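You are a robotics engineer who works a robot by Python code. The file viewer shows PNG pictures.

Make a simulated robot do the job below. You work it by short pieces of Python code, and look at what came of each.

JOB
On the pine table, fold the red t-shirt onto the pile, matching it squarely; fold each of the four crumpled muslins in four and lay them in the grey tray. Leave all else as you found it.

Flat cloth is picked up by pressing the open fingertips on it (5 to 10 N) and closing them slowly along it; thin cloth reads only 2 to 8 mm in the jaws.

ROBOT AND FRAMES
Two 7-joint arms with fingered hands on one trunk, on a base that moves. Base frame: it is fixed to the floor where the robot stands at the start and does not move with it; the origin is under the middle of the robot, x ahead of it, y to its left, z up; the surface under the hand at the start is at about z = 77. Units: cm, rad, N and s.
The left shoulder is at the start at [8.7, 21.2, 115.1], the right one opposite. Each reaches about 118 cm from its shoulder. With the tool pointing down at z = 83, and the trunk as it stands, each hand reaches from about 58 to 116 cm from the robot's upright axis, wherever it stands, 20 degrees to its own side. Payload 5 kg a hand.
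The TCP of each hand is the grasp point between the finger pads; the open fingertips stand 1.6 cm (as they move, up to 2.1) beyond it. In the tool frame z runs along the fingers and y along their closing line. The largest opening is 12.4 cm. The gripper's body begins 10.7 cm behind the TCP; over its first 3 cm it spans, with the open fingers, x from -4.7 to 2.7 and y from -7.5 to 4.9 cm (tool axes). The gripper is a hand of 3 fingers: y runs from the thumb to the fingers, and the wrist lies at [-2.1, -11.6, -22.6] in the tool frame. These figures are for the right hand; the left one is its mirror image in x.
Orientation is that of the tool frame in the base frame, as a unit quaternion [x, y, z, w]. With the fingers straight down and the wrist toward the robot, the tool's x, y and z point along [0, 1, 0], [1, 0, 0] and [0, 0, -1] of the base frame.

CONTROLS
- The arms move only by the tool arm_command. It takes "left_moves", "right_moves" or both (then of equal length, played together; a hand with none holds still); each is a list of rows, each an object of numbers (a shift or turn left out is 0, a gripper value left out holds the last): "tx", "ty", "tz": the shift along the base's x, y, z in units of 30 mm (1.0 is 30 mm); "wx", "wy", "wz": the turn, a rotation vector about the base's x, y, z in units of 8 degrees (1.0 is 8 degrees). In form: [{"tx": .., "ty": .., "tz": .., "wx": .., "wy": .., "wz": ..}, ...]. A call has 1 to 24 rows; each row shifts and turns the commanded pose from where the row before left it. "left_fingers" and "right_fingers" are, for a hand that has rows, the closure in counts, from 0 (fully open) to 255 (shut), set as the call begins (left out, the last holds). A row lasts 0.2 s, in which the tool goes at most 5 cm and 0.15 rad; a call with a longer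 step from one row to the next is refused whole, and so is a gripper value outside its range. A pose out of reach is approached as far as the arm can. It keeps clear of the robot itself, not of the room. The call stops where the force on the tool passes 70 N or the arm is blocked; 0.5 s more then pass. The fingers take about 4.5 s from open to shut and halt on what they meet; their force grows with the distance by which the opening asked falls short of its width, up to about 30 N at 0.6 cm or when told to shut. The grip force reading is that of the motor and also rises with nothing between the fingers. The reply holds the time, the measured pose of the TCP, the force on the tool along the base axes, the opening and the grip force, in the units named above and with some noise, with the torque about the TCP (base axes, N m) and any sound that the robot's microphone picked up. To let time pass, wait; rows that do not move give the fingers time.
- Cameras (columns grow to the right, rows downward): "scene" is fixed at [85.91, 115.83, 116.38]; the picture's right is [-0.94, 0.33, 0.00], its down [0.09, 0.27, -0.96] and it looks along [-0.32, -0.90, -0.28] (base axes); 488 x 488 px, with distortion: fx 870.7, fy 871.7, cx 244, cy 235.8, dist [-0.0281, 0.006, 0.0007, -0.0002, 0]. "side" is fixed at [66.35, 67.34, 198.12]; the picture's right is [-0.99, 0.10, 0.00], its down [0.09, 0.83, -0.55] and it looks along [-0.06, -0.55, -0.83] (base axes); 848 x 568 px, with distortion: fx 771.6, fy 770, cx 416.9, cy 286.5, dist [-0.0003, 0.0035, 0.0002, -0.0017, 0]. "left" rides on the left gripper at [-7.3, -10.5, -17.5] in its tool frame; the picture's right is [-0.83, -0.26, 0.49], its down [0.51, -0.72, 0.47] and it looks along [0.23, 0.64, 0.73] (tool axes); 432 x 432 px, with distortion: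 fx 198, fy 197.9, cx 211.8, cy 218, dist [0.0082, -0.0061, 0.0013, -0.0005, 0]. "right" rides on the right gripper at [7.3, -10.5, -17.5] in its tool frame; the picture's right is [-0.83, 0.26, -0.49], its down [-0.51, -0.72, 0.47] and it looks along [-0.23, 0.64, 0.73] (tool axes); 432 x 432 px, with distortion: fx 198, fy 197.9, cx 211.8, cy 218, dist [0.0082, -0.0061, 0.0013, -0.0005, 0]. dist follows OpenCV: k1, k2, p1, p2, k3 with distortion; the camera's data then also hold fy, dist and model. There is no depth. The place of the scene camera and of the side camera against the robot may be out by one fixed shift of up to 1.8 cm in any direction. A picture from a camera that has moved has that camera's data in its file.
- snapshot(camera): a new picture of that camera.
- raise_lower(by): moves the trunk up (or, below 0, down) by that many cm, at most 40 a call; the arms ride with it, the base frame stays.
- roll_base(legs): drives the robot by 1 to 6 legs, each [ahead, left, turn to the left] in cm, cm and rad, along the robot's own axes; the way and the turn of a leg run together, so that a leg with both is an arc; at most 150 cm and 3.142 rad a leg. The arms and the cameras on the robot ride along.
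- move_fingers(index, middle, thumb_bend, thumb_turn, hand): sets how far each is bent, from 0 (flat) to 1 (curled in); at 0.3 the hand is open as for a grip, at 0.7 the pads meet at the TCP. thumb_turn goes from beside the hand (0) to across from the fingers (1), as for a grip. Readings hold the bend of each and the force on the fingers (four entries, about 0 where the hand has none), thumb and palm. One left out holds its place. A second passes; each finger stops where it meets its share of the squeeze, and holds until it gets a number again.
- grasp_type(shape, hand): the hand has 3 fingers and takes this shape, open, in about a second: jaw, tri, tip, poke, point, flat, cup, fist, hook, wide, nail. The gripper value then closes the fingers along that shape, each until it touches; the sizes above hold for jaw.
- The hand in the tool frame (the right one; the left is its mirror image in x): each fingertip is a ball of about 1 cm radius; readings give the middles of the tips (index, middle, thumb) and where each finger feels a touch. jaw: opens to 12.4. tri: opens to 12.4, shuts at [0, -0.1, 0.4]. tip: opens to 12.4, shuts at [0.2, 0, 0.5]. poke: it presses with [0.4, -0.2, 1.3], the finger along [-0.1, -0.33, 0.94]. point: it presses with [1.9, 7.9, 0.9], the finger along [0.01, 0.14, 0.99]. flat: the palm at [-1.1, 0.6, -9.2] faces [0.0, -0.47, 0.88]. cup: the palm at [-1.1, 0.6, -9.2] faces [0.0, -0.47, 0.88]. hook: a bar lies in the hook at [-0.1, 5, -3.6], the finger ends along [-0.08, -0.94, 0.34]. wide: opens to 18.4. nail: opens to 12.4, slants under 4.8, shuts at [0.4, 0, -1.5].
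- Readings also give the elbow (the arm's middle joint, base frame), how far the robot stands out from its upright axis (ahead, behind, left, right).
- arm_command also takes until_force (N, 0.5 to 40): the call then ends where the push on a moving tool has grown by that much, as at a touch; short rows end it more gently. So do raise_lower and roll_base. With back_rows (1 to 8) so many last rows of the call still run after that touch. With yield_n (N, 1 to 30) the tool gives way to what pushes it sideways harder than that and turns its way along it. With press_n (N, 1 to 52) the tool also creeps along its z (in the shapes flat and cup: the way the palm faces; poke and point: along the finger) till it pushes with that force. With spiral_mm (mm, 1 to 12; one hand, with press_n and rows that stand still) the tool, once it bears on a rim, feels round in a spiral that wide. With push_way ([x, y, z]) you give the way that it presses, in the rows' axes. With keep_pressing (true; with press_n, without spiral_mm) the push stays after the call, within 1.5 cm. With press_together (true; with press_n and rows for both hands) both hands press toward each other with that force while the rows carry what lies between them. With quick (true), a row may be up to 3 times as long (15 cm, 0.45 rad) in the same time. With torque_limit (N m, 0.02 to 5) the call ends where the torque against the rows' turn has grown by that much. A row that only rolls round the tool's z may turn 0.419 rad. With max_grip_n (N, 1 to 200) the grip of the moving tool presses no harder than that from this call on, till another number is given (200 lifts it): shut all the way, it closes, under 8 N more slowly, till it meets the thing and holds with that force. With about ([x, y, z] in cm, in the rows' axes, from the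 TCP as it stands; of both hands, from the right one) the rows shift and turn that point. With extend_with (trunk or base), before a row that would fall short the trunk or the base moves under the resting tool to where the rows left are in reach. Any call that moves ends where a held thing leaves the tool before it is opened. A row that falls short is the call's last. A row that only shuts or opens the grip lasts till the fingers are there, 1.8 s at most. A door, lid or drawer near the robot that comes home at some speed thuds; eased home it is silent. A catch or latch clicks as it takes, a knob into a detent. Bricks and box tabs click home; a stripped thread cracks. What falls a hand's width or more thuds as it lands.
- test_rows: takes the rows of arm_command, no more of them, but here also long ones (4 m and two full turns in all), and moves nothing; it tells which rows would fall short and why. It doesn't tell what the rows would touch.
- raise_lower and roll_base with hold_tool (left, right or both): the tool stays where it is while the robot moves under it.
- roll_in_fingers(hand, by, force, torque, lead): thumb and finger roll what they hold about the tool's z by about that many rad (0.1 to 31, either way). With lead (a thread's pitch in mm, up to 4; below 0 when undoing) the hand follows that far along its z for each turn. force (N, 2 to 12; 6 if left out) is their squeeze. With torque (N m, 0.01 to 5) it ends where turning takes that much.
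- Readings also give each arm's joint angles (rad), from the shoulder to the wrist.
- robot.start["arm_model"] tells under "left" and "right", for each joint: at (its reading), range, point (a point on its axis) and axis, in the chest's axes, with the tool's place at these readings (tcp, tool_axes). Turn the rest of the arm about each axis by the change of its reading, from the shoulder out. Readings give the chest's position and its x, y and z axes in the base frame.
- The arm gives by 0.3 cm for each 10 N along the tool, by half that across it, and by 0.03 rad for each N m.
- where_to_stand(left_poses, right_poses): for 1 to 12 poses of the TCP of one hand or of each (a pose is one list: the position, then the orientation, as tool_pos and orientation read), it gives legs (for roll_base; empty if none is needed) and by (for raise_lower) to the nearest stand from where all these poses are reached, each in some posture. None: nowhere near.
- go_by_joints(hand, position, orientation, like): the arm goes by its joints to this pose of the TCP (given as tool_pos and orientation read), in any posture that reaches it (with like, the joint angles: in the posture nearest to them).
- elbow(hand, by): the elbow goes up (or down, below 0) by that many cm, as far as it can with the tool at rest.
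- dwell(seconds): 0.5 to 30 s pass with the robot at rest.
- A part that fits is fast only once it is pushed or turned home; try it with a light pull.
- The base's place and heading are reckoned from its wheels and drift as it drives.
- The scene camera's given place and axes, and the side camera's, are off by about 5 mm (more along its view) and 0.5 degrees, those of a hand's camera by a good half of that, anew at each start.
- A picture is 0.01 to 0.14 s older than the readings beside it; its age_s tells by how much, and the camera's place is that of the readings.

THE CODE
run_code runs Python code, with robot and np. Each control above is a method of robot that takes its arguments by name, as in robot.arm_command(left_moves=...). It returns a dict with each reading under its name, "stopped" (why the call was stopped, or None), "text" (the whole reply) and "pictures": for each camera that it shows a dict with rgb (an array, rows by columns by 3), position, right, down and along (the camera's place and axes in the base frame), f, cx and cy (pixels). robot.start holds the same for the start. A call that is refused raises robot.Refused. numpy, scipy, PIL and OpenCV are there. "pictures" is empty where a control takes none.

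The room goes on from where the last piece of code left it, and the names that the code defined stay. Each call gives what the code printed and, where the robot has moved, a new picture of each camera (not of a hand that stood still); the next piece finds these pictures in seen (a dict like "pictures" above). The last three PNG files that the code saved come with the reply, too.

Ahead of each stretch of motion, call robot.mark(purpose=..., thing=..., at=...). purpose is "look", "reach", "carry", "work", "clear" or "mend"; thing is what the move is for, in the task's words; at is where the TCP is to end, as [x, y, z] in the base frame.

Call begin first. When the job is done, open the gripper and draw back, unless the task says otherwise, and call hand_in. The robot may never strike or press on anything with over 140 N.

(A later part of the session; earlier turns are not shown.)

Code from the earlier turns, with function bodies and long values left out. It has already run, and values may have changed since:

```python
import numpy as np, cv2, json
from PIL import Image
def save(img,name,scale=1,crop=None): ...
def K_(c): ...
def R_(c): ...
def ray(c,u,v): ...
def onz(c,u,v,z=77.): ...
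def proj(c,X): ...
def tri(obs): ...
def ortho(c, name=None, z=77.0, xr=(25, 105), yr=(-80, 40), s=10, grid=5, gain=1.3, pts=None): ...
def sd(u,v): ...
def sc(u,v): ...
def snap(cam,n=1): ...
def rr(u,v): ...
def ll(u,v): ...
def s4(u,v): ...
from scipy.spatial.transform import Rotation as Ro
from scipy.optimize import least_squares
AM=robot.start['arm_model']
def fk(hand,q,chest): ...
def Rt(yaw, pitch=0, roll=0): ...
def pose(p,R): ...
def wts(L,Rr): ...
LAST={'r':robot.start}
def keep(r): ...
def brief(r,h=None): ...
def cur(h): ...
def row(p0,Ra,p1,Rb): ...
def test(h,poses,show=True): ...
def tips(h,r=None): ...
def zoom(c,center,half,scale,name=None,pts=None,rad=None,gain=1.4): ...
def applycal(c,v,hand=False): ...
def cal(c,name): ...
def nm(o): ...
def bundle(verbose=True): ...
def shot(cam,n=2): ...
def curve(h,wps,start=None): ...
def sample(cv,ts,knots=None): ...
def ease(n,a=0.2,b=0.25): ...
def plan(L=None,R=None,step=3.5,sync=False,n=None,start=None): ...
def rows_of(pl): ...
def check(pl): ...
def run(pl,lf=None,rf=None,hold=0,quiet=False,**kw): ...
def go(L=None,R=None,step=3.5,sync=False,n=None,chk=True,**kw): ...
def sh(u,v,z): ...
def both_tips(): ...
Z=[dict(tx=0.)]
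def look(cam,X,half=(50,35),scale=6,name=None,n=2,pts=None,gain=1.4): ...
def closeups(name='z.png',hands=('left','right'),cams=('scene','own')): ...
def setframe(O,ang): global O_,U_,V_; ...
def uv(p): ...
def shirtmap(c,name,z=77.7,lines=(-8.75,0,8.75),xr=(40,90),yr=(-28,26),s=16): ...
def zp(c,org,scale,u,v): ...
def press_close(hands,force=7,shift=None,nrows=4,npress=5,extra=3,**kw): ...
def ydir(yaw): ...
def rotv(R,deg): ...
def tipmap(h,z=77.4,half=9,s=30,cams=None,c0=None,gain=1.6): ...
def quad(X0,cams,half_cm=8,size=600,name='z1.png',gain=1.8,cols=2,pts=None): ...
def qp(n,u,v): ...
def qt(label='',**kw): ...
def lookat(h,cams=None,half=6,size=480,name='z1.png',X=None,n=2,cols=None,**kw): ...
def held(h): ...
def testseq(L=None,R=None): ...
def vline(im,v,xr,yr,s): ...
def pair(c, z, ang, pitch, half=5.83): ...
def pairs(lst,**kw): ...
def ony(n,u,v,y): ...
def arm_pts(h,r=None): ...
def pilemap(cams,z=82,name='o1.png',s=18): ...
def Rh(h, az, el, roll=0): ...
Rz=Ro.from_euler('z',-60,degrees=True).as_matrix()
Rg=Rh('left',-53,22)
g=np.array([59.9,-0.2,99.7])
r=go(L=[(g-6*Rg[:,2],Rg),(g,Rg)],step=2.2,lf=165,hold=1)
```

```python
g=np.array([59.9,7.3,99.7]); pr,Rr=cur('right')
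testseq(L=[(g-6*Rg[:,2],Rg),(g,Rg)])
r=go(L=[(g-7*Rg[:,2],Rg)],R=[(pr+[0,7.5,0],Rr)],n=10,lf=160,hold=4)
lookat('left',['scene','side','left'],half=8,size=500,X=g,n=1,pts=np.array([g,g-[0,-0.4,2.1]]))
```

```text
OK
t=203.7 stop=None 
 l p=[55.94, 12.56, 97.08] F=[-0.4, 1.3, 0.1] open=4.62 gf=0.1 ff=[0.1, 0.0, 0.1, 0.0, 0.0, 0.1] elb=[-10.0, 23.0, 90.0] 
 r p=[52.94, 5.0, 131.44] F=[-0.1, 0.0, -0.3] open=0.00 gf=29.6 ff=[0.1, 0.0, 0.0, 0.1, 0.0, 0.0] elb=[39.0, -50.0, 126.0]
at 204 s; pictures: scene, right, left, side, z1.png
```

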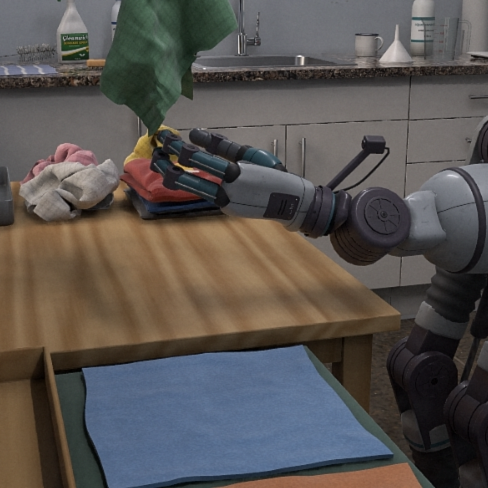

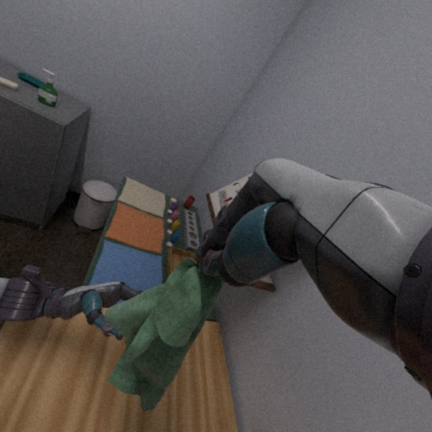

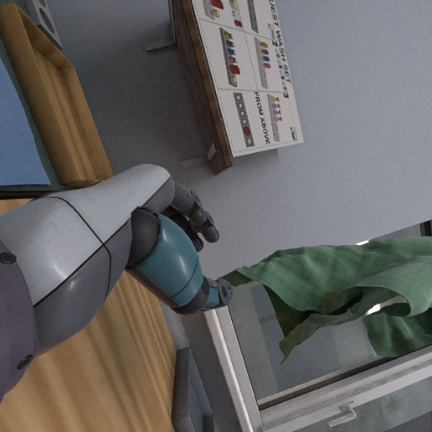

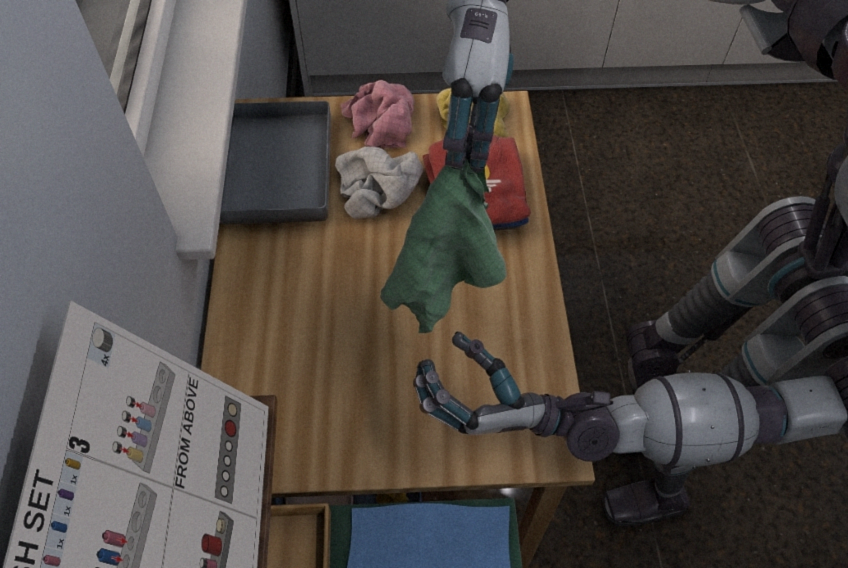

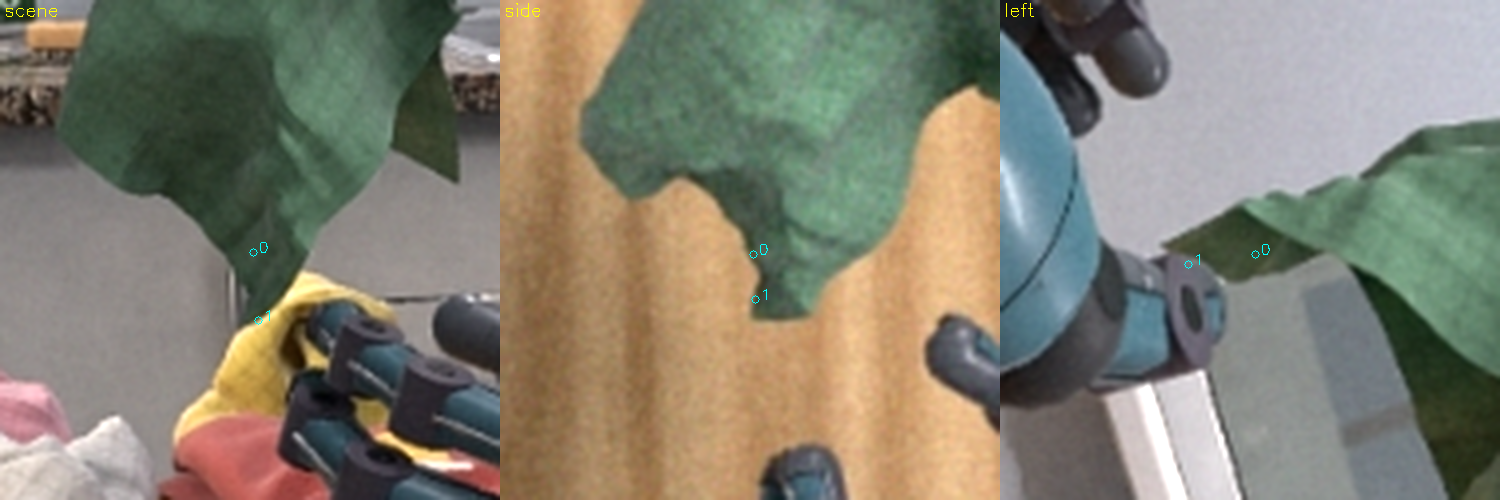

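```python
g=np.array([59.9,7.5,99.7])
r=go(L=[(g,Rg)],step=2.0,hold=0,chk=False,quiet=True)
lookat('left',['scene','side','left'],half=6,size=400,n=1,name='z2.png')
r=keep(robot.arm_command(left_moves=Z,left_fingers=255)); brief(r,'left'); print(r['left_fingertips'])
lookat('left',['scene','side','left'],half=6,size=400,n=2)
```

```text
t=209.2 stop=None 
 l p=[59.9, 7.49, 99.71] F=[-0.2, 1.4, 0.1] open=0.00 gf=30.0 ff=[0.0, 0.0, 0.1, 0.0, 0.0, 0.0] elb=[-5.0, 21.0, 89.0]
[[-1.03, 0.72, 0.57], [1.59, 0.1, 0.54], [-0.17, -0.79, 0.41]]
at 211 s; pictures: scene, left, side, z2.png, z1.png
```

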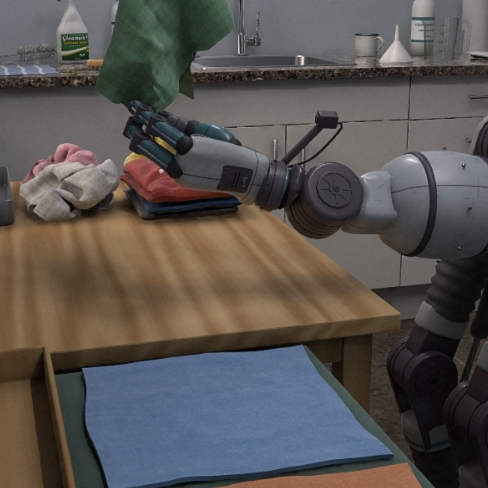

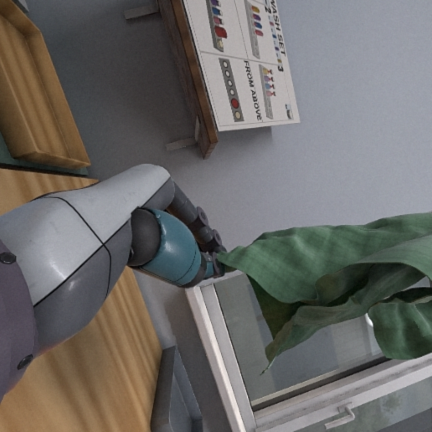

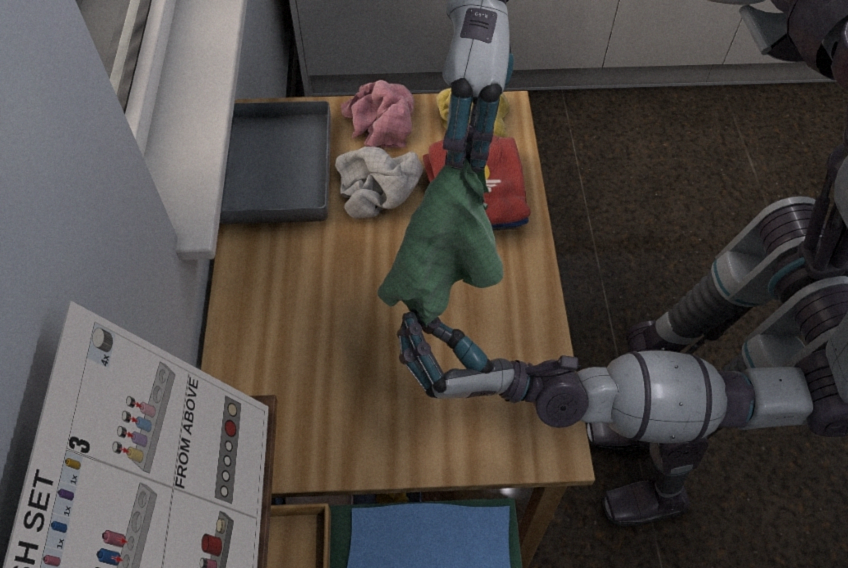

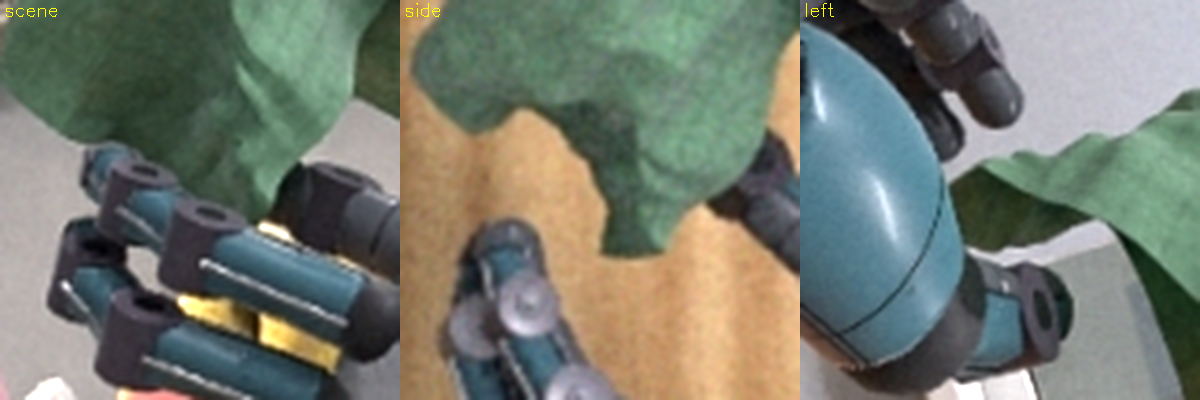

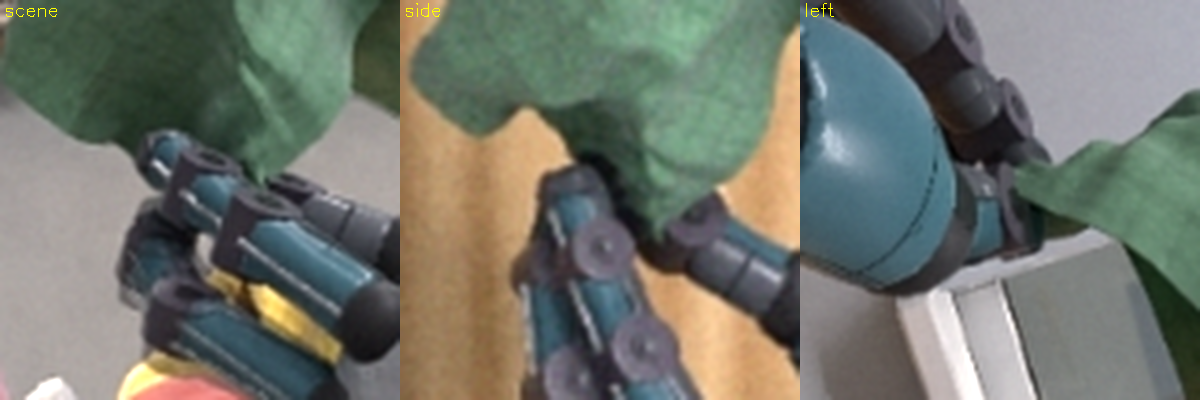

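```python
robot.mark(purpose='work',thing='green muslin (hang it from one corner)',at=[57,7,127])
r=go(L=[((60,12,112),Rh('left',-75,-30)),((58,9,126.5),Rt(-10,10,12))],R=[(54,-9,125),((55,-12,112),Rt(45,15,20))],step=2.8,sync=True,hold=0)
if held('left'):
    pr,Rr=cur('right')
    r=go(R=[(pr+[0,0,0.1],Rr)],n=2,rf=160,hold=1,chk=False,quiet=True)
    r=go(R=[((52,-19,104),Rh('right',75,-10))],step=2.8,hold=5)
lookat('left',['scene','side','left','right'],half=24,X=(58,7,104),size=640,cols=2,n=2)
```

```text
left hand would fall short: row 9, 10, 11, 12, 13, 14, 15, 16, 17, 18 (row 9: joint 3, 5 at its end (1 is at the shoulder); short by 1.1 cm and 0.087 rad; another posture of the arm reaches the last pose; with extend_with the robot looks for a place from which the rows are in reach)
left fingertips at the last pose, as now bent (base frame): [[58.7, 8.1, 125.9], [58.5, 10.3, 126.3], [57.3, 9.1, 126.0]]
right fingertips at the last pose, as now bent (base frame): [[54.5, -11.1, 112.0], [56.4, -12.3, 111.2], [54.5, -12.4, 111.4]]
Traceback (most recent call last):
  File "code81", line 3, in <module>
    r=go(L=[((60,12,112),Rh('left',-75,-30)),((58,9,126.5),Rt(-10,10,12))],R=[(54,-9,125),((55,-12,112),Rt(45,15,20))],step=2.8,sync=True,hold=0)
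  File "code10", line 65, in go
    if chk and not check(pl): raise RuntimeError('out of reach')
                              ^^^^^^^^^^^^^^^^^^^^^^^^^^^^^^^^^^
RuntimeError: out of reach
at 211 s; pictures: scene, side
```

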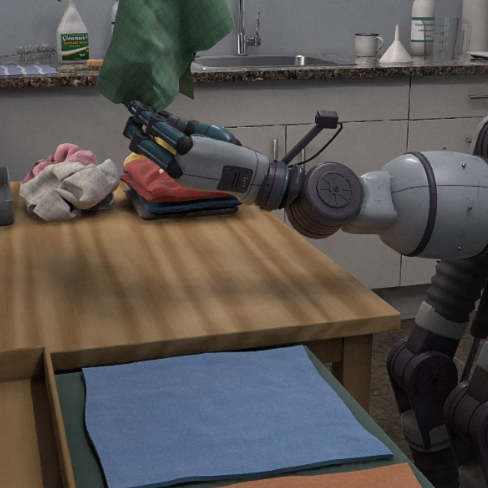

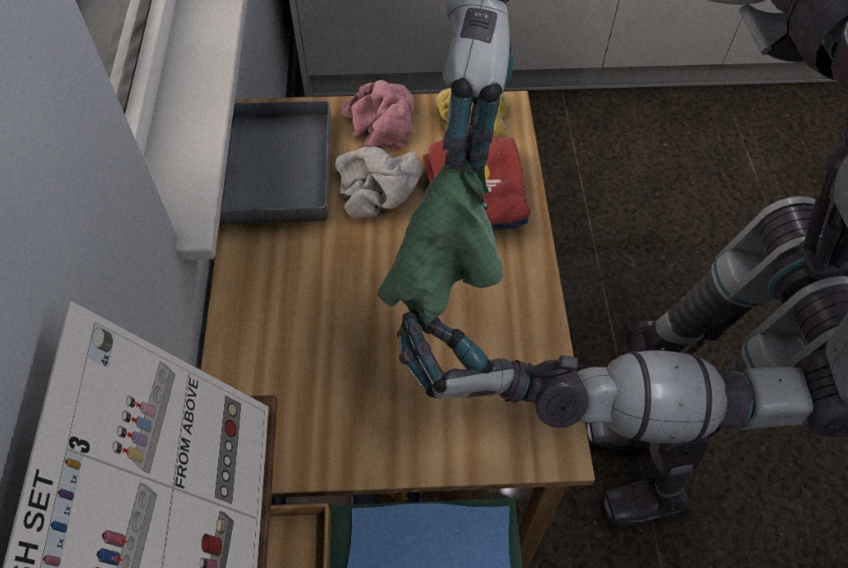

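```python
r=LAST['r']; print(r['left_joint angles'],r['right_joint angles'])
def chest(): r=LAST['r']; return (np.array(r['chest position']),r['chest axes'])
LO=np.array(AM['left']['range'])[:,0];HI=np.array(AM['left']['range'])[:,1]
def ik(h,p,Rm,q0,w=0.02):
    ch=chest(); q0=np.array(q0,float)
    def f(q):
        t,A,_=fk(h,q,ch); return np.concatenate([t-p,30*Ro.from_matrix(A@Rm.T).as_rotvec(),w*(q-q0)])
    s=least_squares(f,np.clip(q0,LO+.02,HI-.02),bounds=(LO+.01,HI-.01),max_nfev=60); return s.x,np.linalg.norm(s.fun[:6])
def tq(h,poses):
    p,Rm=cur(h); rows=[]
    for q,Q in poses: rows.append(row(p,Rm,q,Q)); p,Rm=np.array(q,float),Q
    t=robot.test_rows(**{h+'_moves':rows})['text']; return 'OK' if 'every row is in reach' in t else t[:230]
fin=((58,9,126.5),Rt(-10,10,12))
for mid in [[((60,18,105),Rh('left',-100,0)),((60,16,114),Rh('left',-100,-45))],
            [((62,12,108),Rh('left',-60,-20)),((62,12,116),Rt(-10,30,0))],
            [((62,12,108),Rh('left',-53,10,-45)),((62,12,116),Rt(-20,60,0))],
            [((62,12,108),Rh('left',-53,10,45)),((62,12,116),Rt(-20,60,0))],
            [((60,20,108),Rh('left',-110,10)),((60,18,116),Rh('left',-120,-40))],
            [((60,12,116),Rh('left',-75,10)),((60,12,124),Rh('left',-90,-30))]]:
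    print(tq('left',mid+[fin]))
```

```text
[-0.031, 0.003, -0.101, 1.895, 2.538, -0.26, -0.717] [1.431, 0.696, -0.853, 2.183, 1.463, -1.14, 0.182]
OK
left hand would fall short: row 2, 3 (row 2: joint 3, 5 at its end (1 is at the shoulder); short by 5.4 cm and 0.873 rad; another posture of the arm reaches the last pose; with extend_with the robot looks for a place from which th
left hand would fall short: row 3 (row 3: joint 5 at its end (1 is at the shoulder); short by 8.9 cm and 0.716 rad; another posture of the arm reaches the last pose; with extend_with the robot looks for a place from which the rows
left hand would fall short: row 3 (row 3: joint 5 at its end (1 is at the shoulder); short by 9.6 cm and 0.768 rad; another posture of the arm reaches the last pose; with extend_with the robot looks for a place from which the rows
OK
left hand would fall short: row 2, 3 (row 2: joint 3, 5 at its end (1 is at the shoulder); short by 0.3 cm and 0.035 rad; another posture of the arm reaches the last pose; with extend_with the robot looks for a place from which th
at 211 s; pictures: scene, side
```

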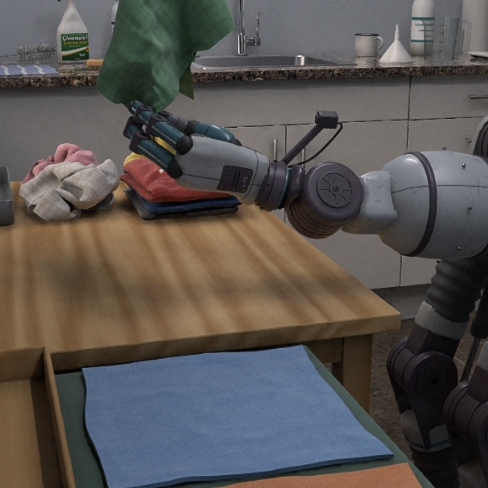

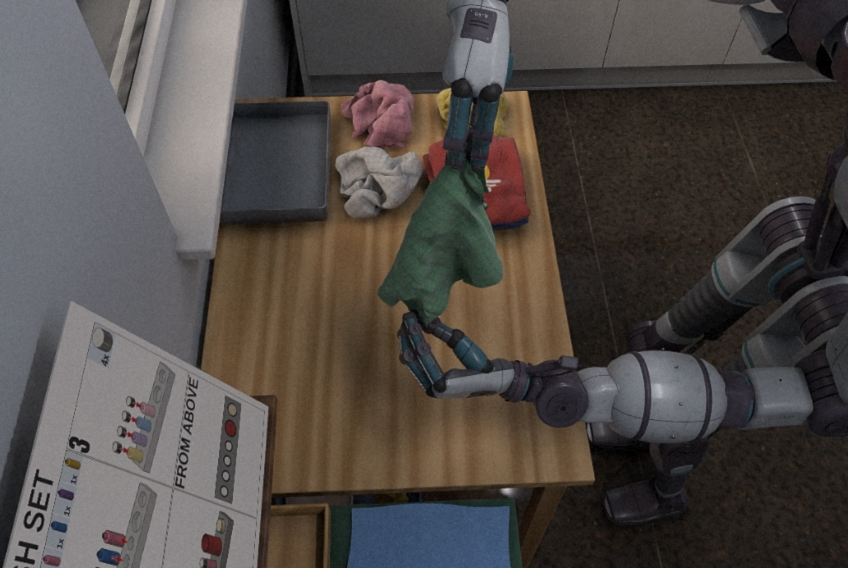

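```python
r=go(L=[((60,17,105),Rh('left',-102,2)),((60,15.5,114),Rh('left',-102,-45)),((58,9,126.5),Rt(-10,10,12))],R=[(54,1,126),(55,-8,118),((55,-12,112),Rt(45,15,20))],step=2.8,sync=True,hold=0)
print(r['left_joint angles'])
if held('left'):
    pr,Rr=cur('right')
    r=go(R=[(pr+[0,0,0.1],Rr)],n=2,rf=160,hold=1,chk=False,quiet=True)
    r=go(R=[((54,-18,104),Rh('right',88,-15))],step=2.8,hold=5); print(r['right_joint angles'])
lookat('left',['scene','side','left','right'],half=24,X=(58,7,104),size=640,cols=2,n=2)
```

```text
t=215.7 stop=None 
 l p=[58.08, 8.89, 126.49] F=[0.1, 0.8, 0.1] open=0.00 gf=29.3 ff=[0.1, 0.1, 0.0, 0.0, 0.0, 0.1] elb=[40.0, 51.0, 132.0] 
 r p=[55.05, -12.01, 112.0] F=[-0.4, -0.6, 0.5] open=0.00 gf=30.6 ff=[0.1, 0.0, 0.0, 0.0, 0.0, 0.1] elb=[21.0, -63.0, 121.0]
[1.623, 0.733, -1.129, 2.323, 0.836, -1.833, 1.089]
t=220.9 stop=None 
 r p=[53.97, -18.02, 103.95] F=[0.3, -1.1, 0.7] open=4.36 gf=0.0 ff=[0.1, 0.0, 0.1, 0.0, 0.0, 0.0] elb=[6.0, -64.0, 116.0]
[0.215, 1.166, -0.457, 2.1, 2.257, -0.208, 0.11]
at 223 s; pictures: scene, right, left, side, z1.png
```

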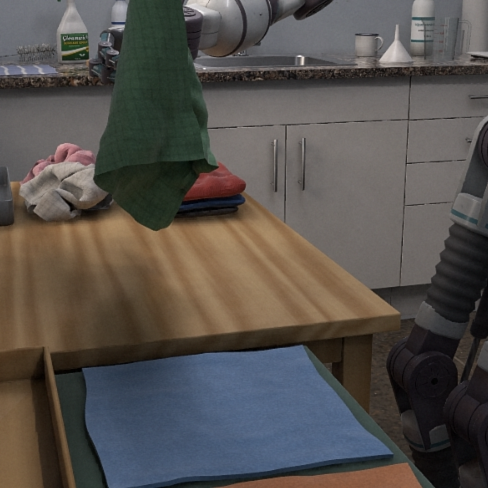

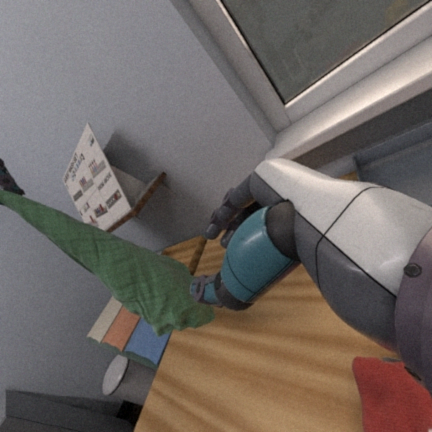

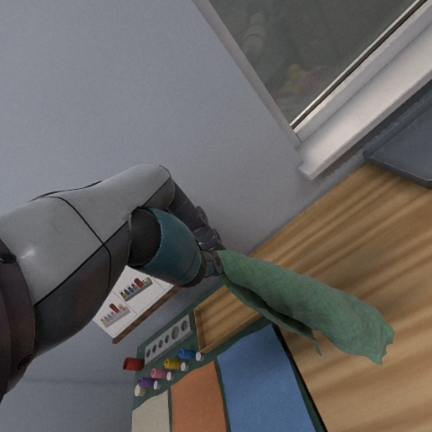

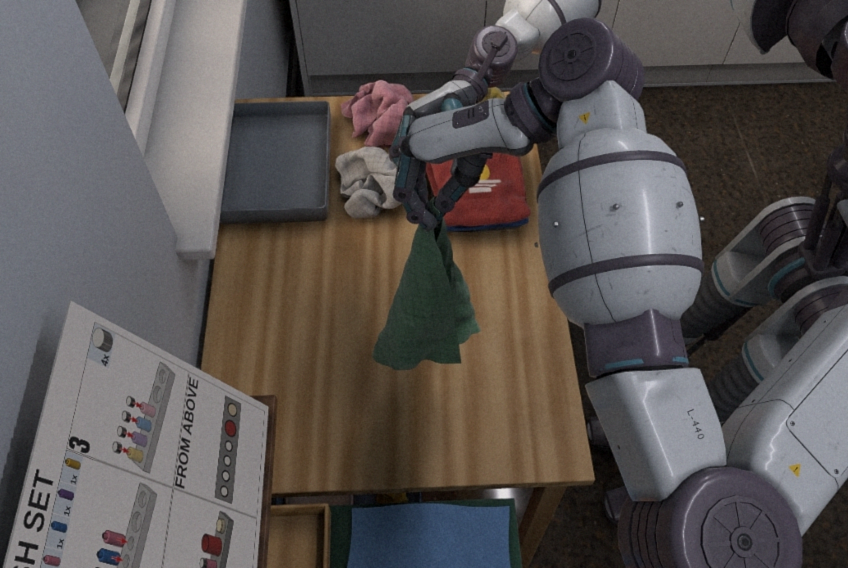

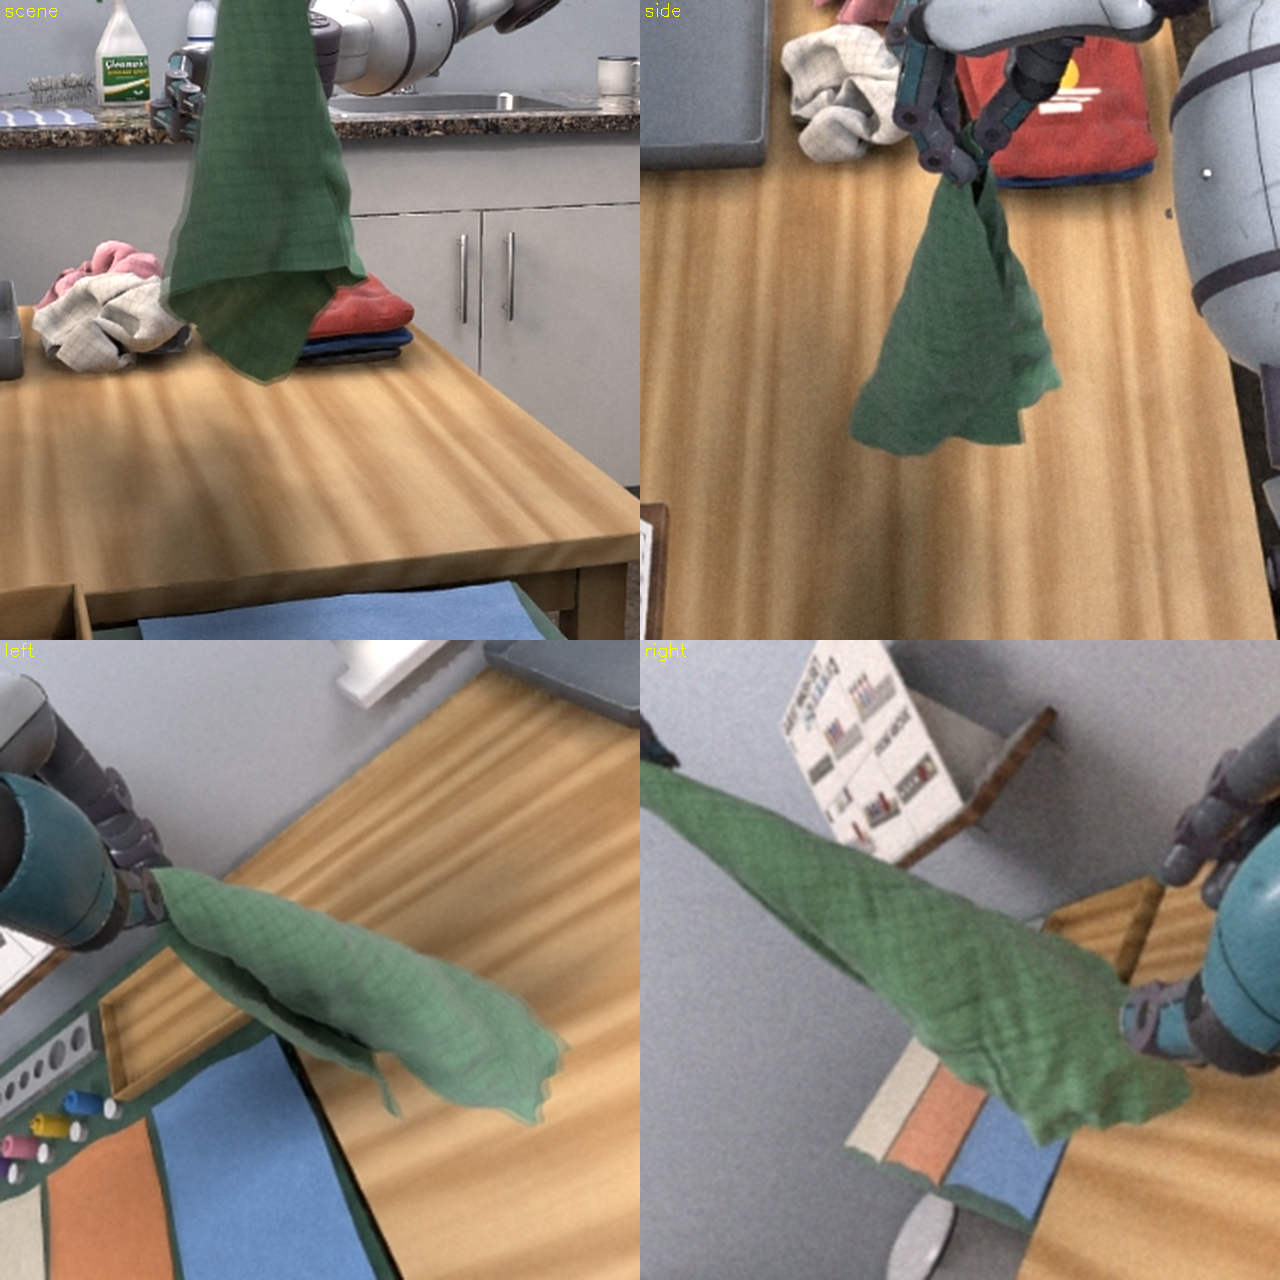

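```python
cs={c:shot(c,1) for c in ['scene','side','left','right']}
B=qt('B',scene=(355,268),side=(1022,442),left=(398,1113))
D=qt('D',scene=(365,280),side=(1060,385),left=(540,1120),right=(1040,1145))
Cc_=qt('C',scene=(268,383),left=(567,1045),right=(1192,1092))
for X in (B,D,Cc_): print(np.linalg.norm(X-cur('left')[0]).round(1))
quad(np.array([55,6,96.]),{c:shot(c,2) for c in ['scene','side','left','right']},13,640,'z1.png',cols=2,pts=np.array([B,D,Cc_]))
```

```text
B [53.26 12.96 94.92] [0.41 0.49 0.12]
D [49.52  5.82 92.31] [0.26 0.74 0.81 0.39]
C [55.36  0.23 83.59] [1.14 2.05 1.35]
32.2
35.4
43.9
at 224 s; pictures: z1.png
```

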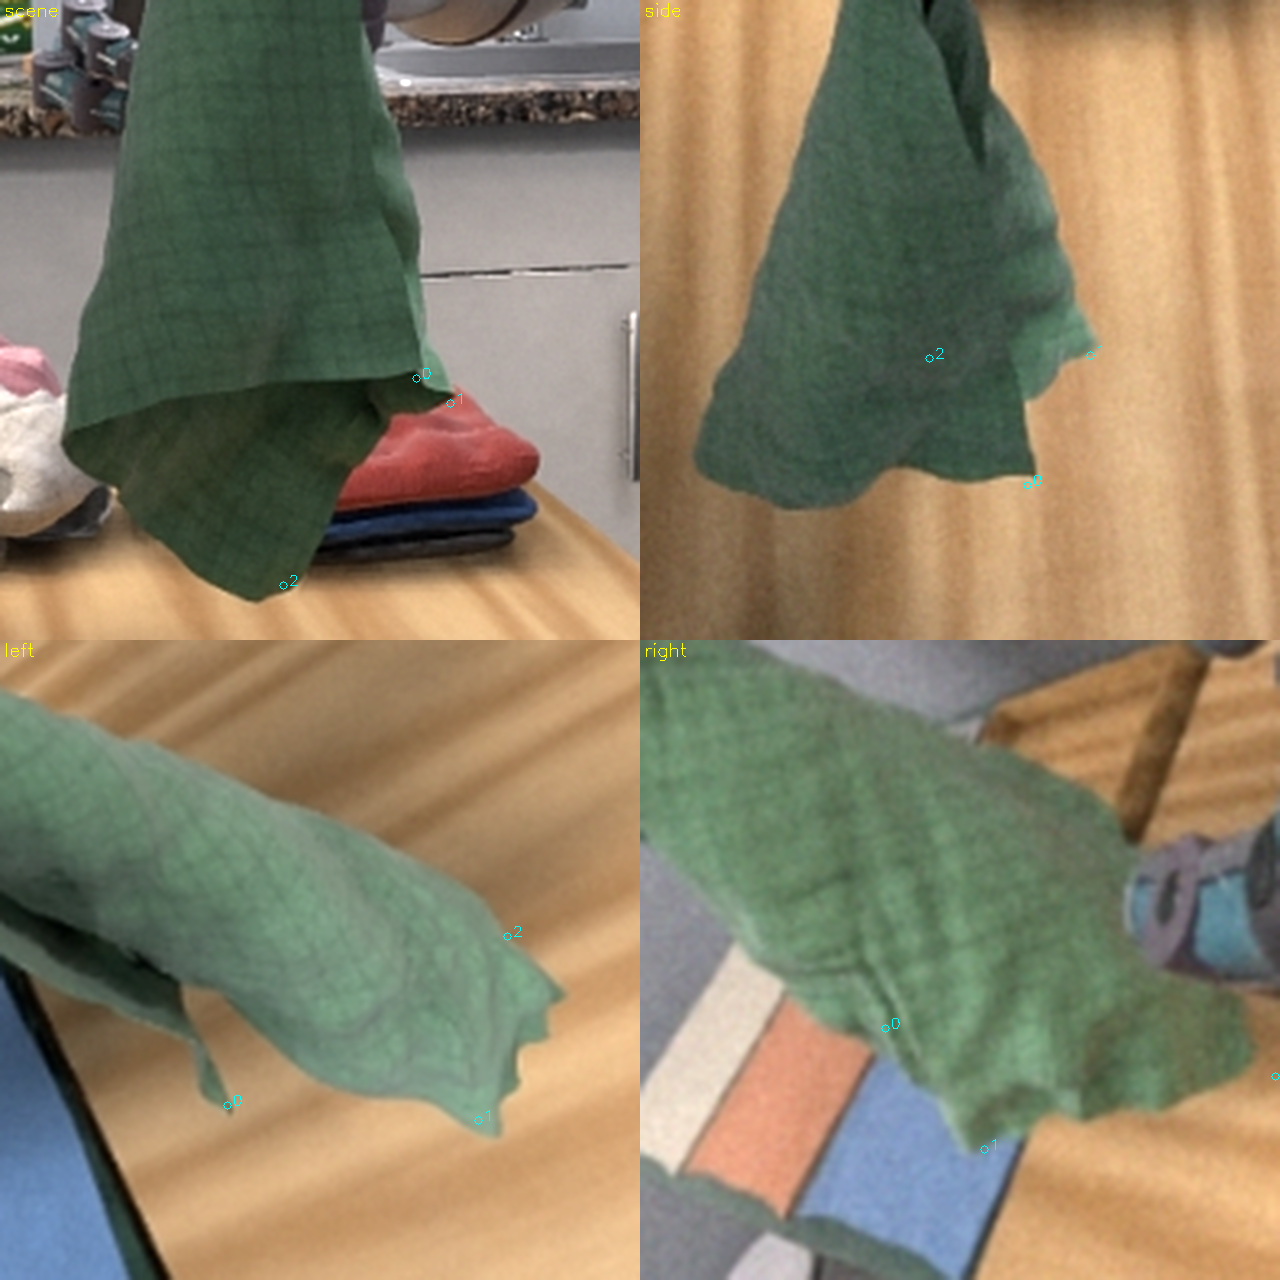

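```python
E=qt('edge pt',scene=(290,380),side=(905,468)); print(E)
pl0,Rl0=cur('left')
def rz(d): return Ro.from_euler('z',d,degrees=True).as_matrix()
for d in (30,45,60,75):
    print(d,tq('left',[((62,-2,129),rz(d)@Rl0)]))
for az in (45,60,75):
    print(az,tq('right',[((50,-14,99),Rh('right',az,-5)),((56,-3,98.5),Rh('right',az,-5))]))
```

```text
edge pt [57.93 11.67 94.86] [0.02 0.02]
[57.93 11.67 94.86]
30 OK
45 OK
60 OK
75 OK
45 OK
60 OK
75 OK
at 224 s; pictures: scene, side
```

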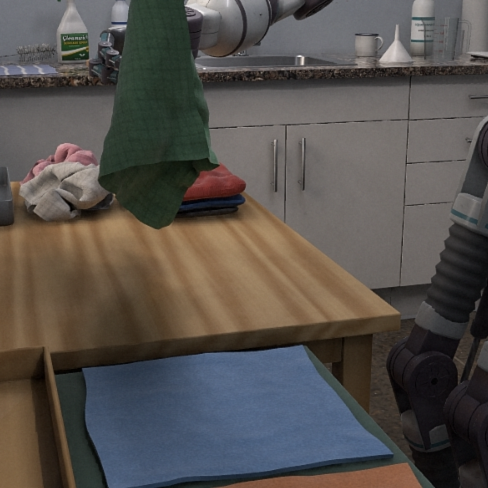

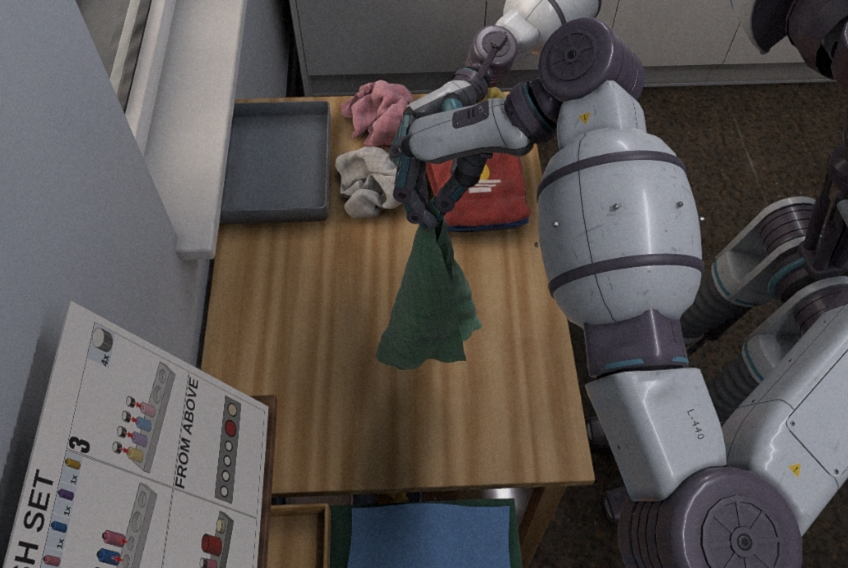

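```python
def carry(X,p0,R0_,p1,R1_): return p1+R1_@R0_.T@(np.array(X)-p0)
p1=np.array([62,0,130.5]);R1=rz(75)@Rl0
Bp=carry(B,pl0,Rl0,p1,R1); Ep=carry(E,pl0,Rl0,p1,R1); print(Bp,Ep)
Rg=Rh('right',68,0); g=Bp+1.6*ydir(60)+[0,0,1.7]
robot.mark(purpose='reach',thing='green muslin (next corner)',at=g.tolist())
r=go(L=[(p1,R1)],R=[(g-8*Rg[:,2],Rg)],n=14,rf=180,hold=4); print(r['right_joint angles'])
lookat('right',['scene','side','right','left'],half=9,X=g,size=520,cols=2,n=1,pts=np.array([Bp,Ep,g]))
```

```text
[56.86688219 -3.62496918 98.93      ] [59.32161145  0.55202786 98.87      ]
t=227.5 stop=None 
 l p=[61.92, -0.02, 130.5] F=[-0.4, 0.8, 0.1] open=0.00 gf=29.8 ff=[0.0, 0.0, 0.1, 0.0, 0.0, 0.0] elb=[42.0, 25.0, 162.0] 
 r p=[54.73, -9.68, 100.65] F=[0.8, -1.3, 1.0] open=3.76 gf=0.0 ff=[0.1, 0.1, 0.1, 0.1, 0.0, 0.0] elb=[2.0, -54.0, 102.0]
[0.094, 0.806, -0.513, 2.14, 2.168, 0.199, 0.019]
at 228 s; pictures: scene, right, left, side, z1.png
```

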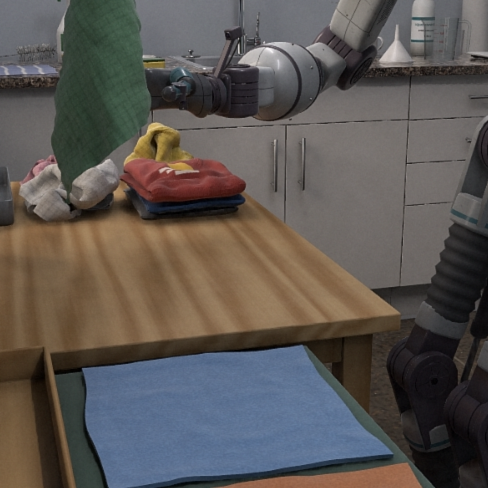

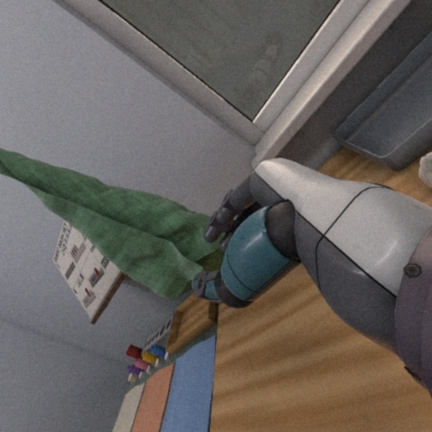

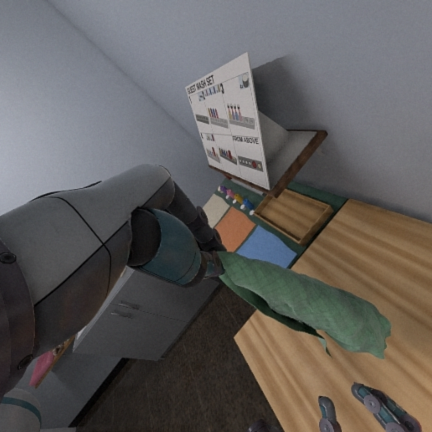

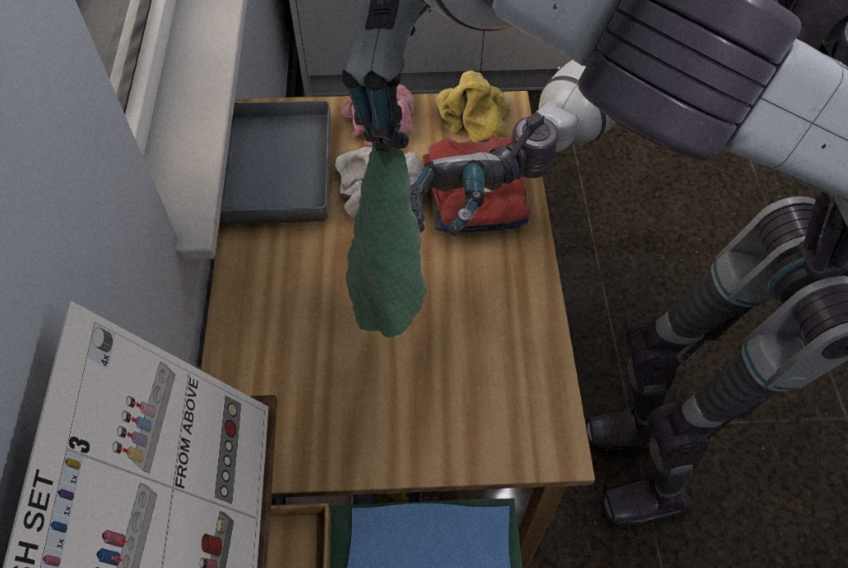

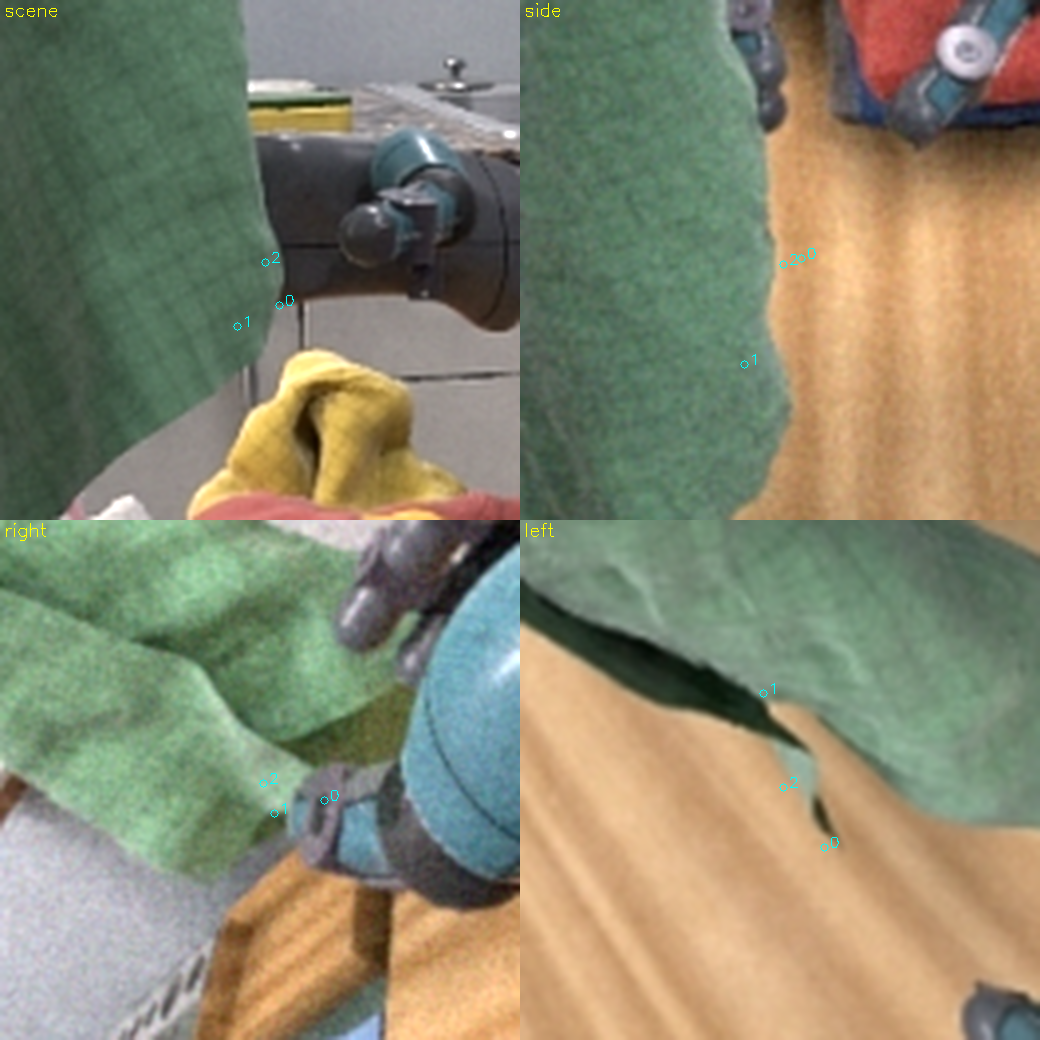

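```python
print(cur('left')[0], cur('right')[0], g)
```

```text
[ 6.192e+01 -2.000e-02  1.305e+02] [ 54.73  -9.68 100.65] [ 57.66688219  -2.23932853 100.63      ]
at 228 s; pictures: none, as the robot has not moved
```

```python
import inspect
lookat('right',cams=['right','scene','side','left'],half=9,size=500,X=[56.9,-3.6,101],cols=2,pts=np.array([g,[56.9,-3.6,98.9]]),name='a1.png')
c=shot('side',3); Image.fromarray(np.clip(c['rgb']*1.4,0,255).astype(np.uint8)).save('a2.png')
c=shot('scene',3); Image.fromarray(cv2.resize(np.clip(c['rgb']*1.4,0,255).astype(np.uint8),None,fx=1.8,fy=1.8,interpolation=cv2.INTER_CUBIC)).save('a3.png')
```

```text
at 230 s; pictures: a1.png, a2.png, a3.png
```

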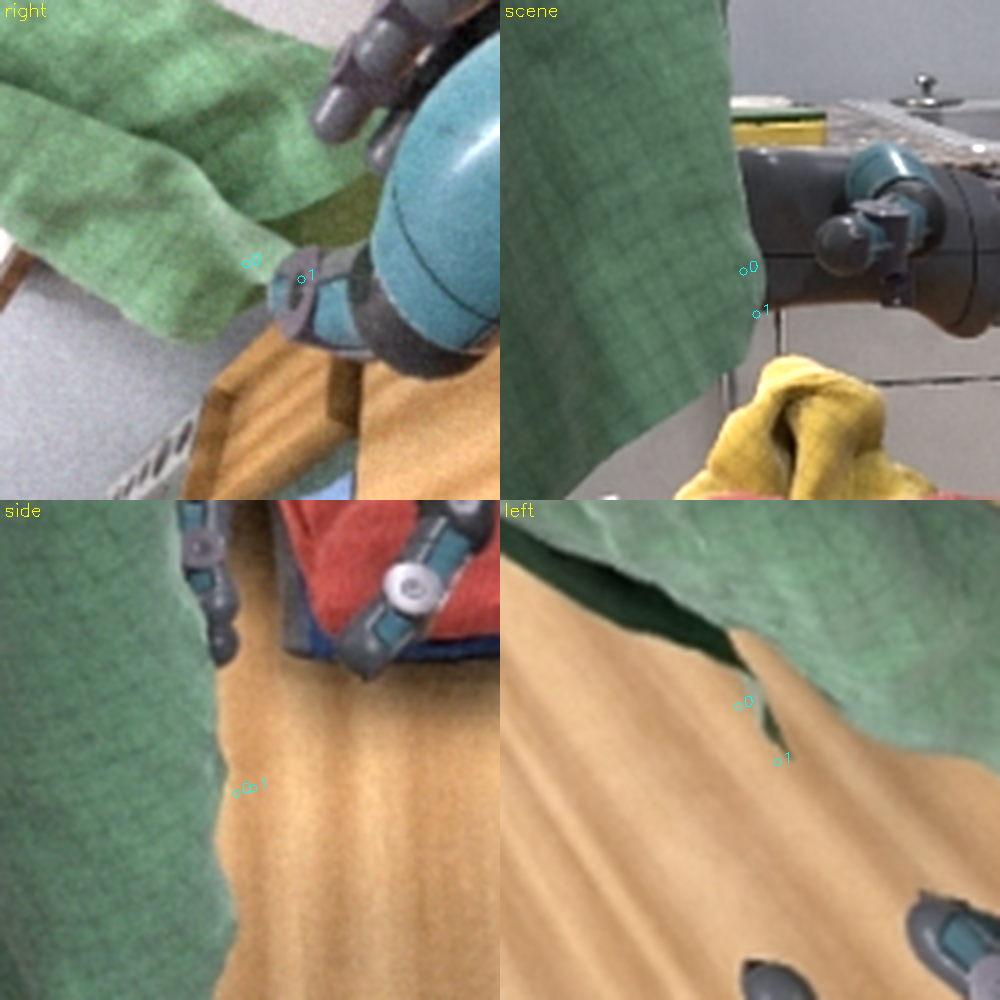

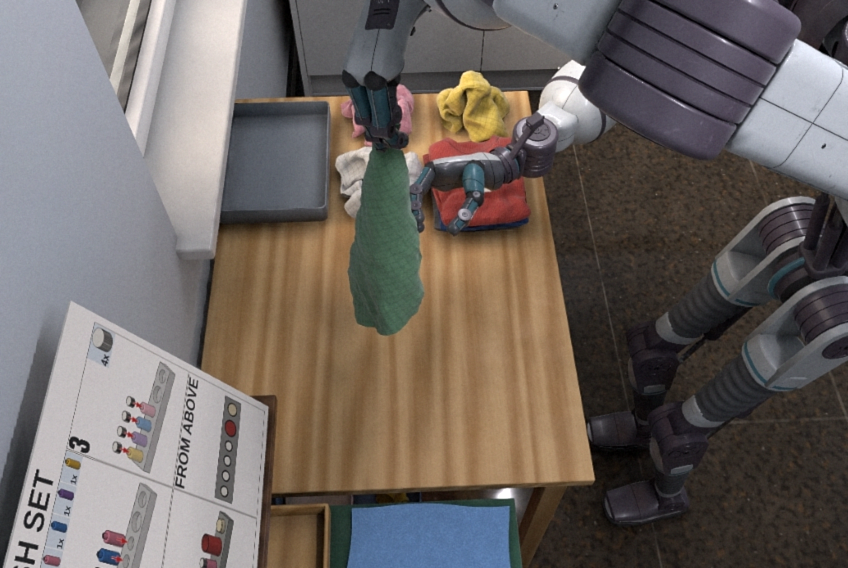

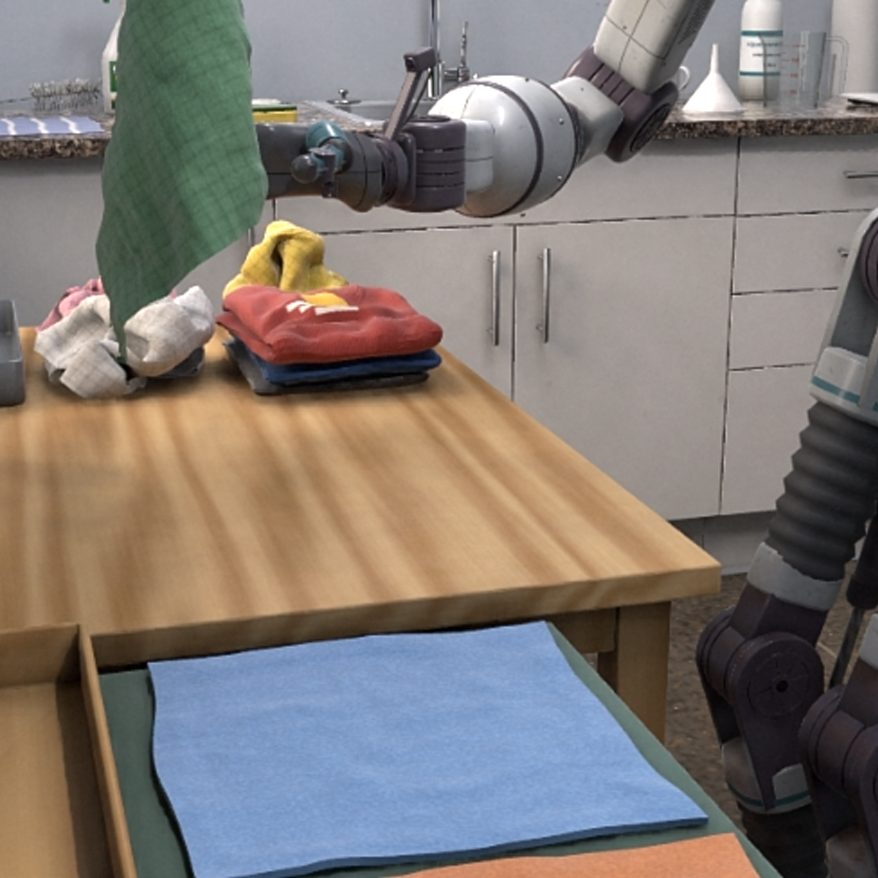

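```python
robot.mark(purpose='reach',thing='second corner of the green muslin',at=[float(v) for v in g])
g2=g+np.array([0.25,-0.1,0])
go(R=[(g2,Rg)],step=2.5)
lookat('right',cams=['right','scene','side','left'],half=7,size=500,cols=2,pts=tips('right'),name='a1.png')
```

```text
t=230.8 stop=None 
 r p=[57.88, -2.3, 100.6] F=[0.5, -1.6, 0.9] open=3.76 gf=0.0 ff=[0.0, 0.0, 0.1, 0.0, 0.0, 0.0] elb=[9.0, -52.0, 100.0]
at 232 s; pictures: scene, right, side, a1.png
```

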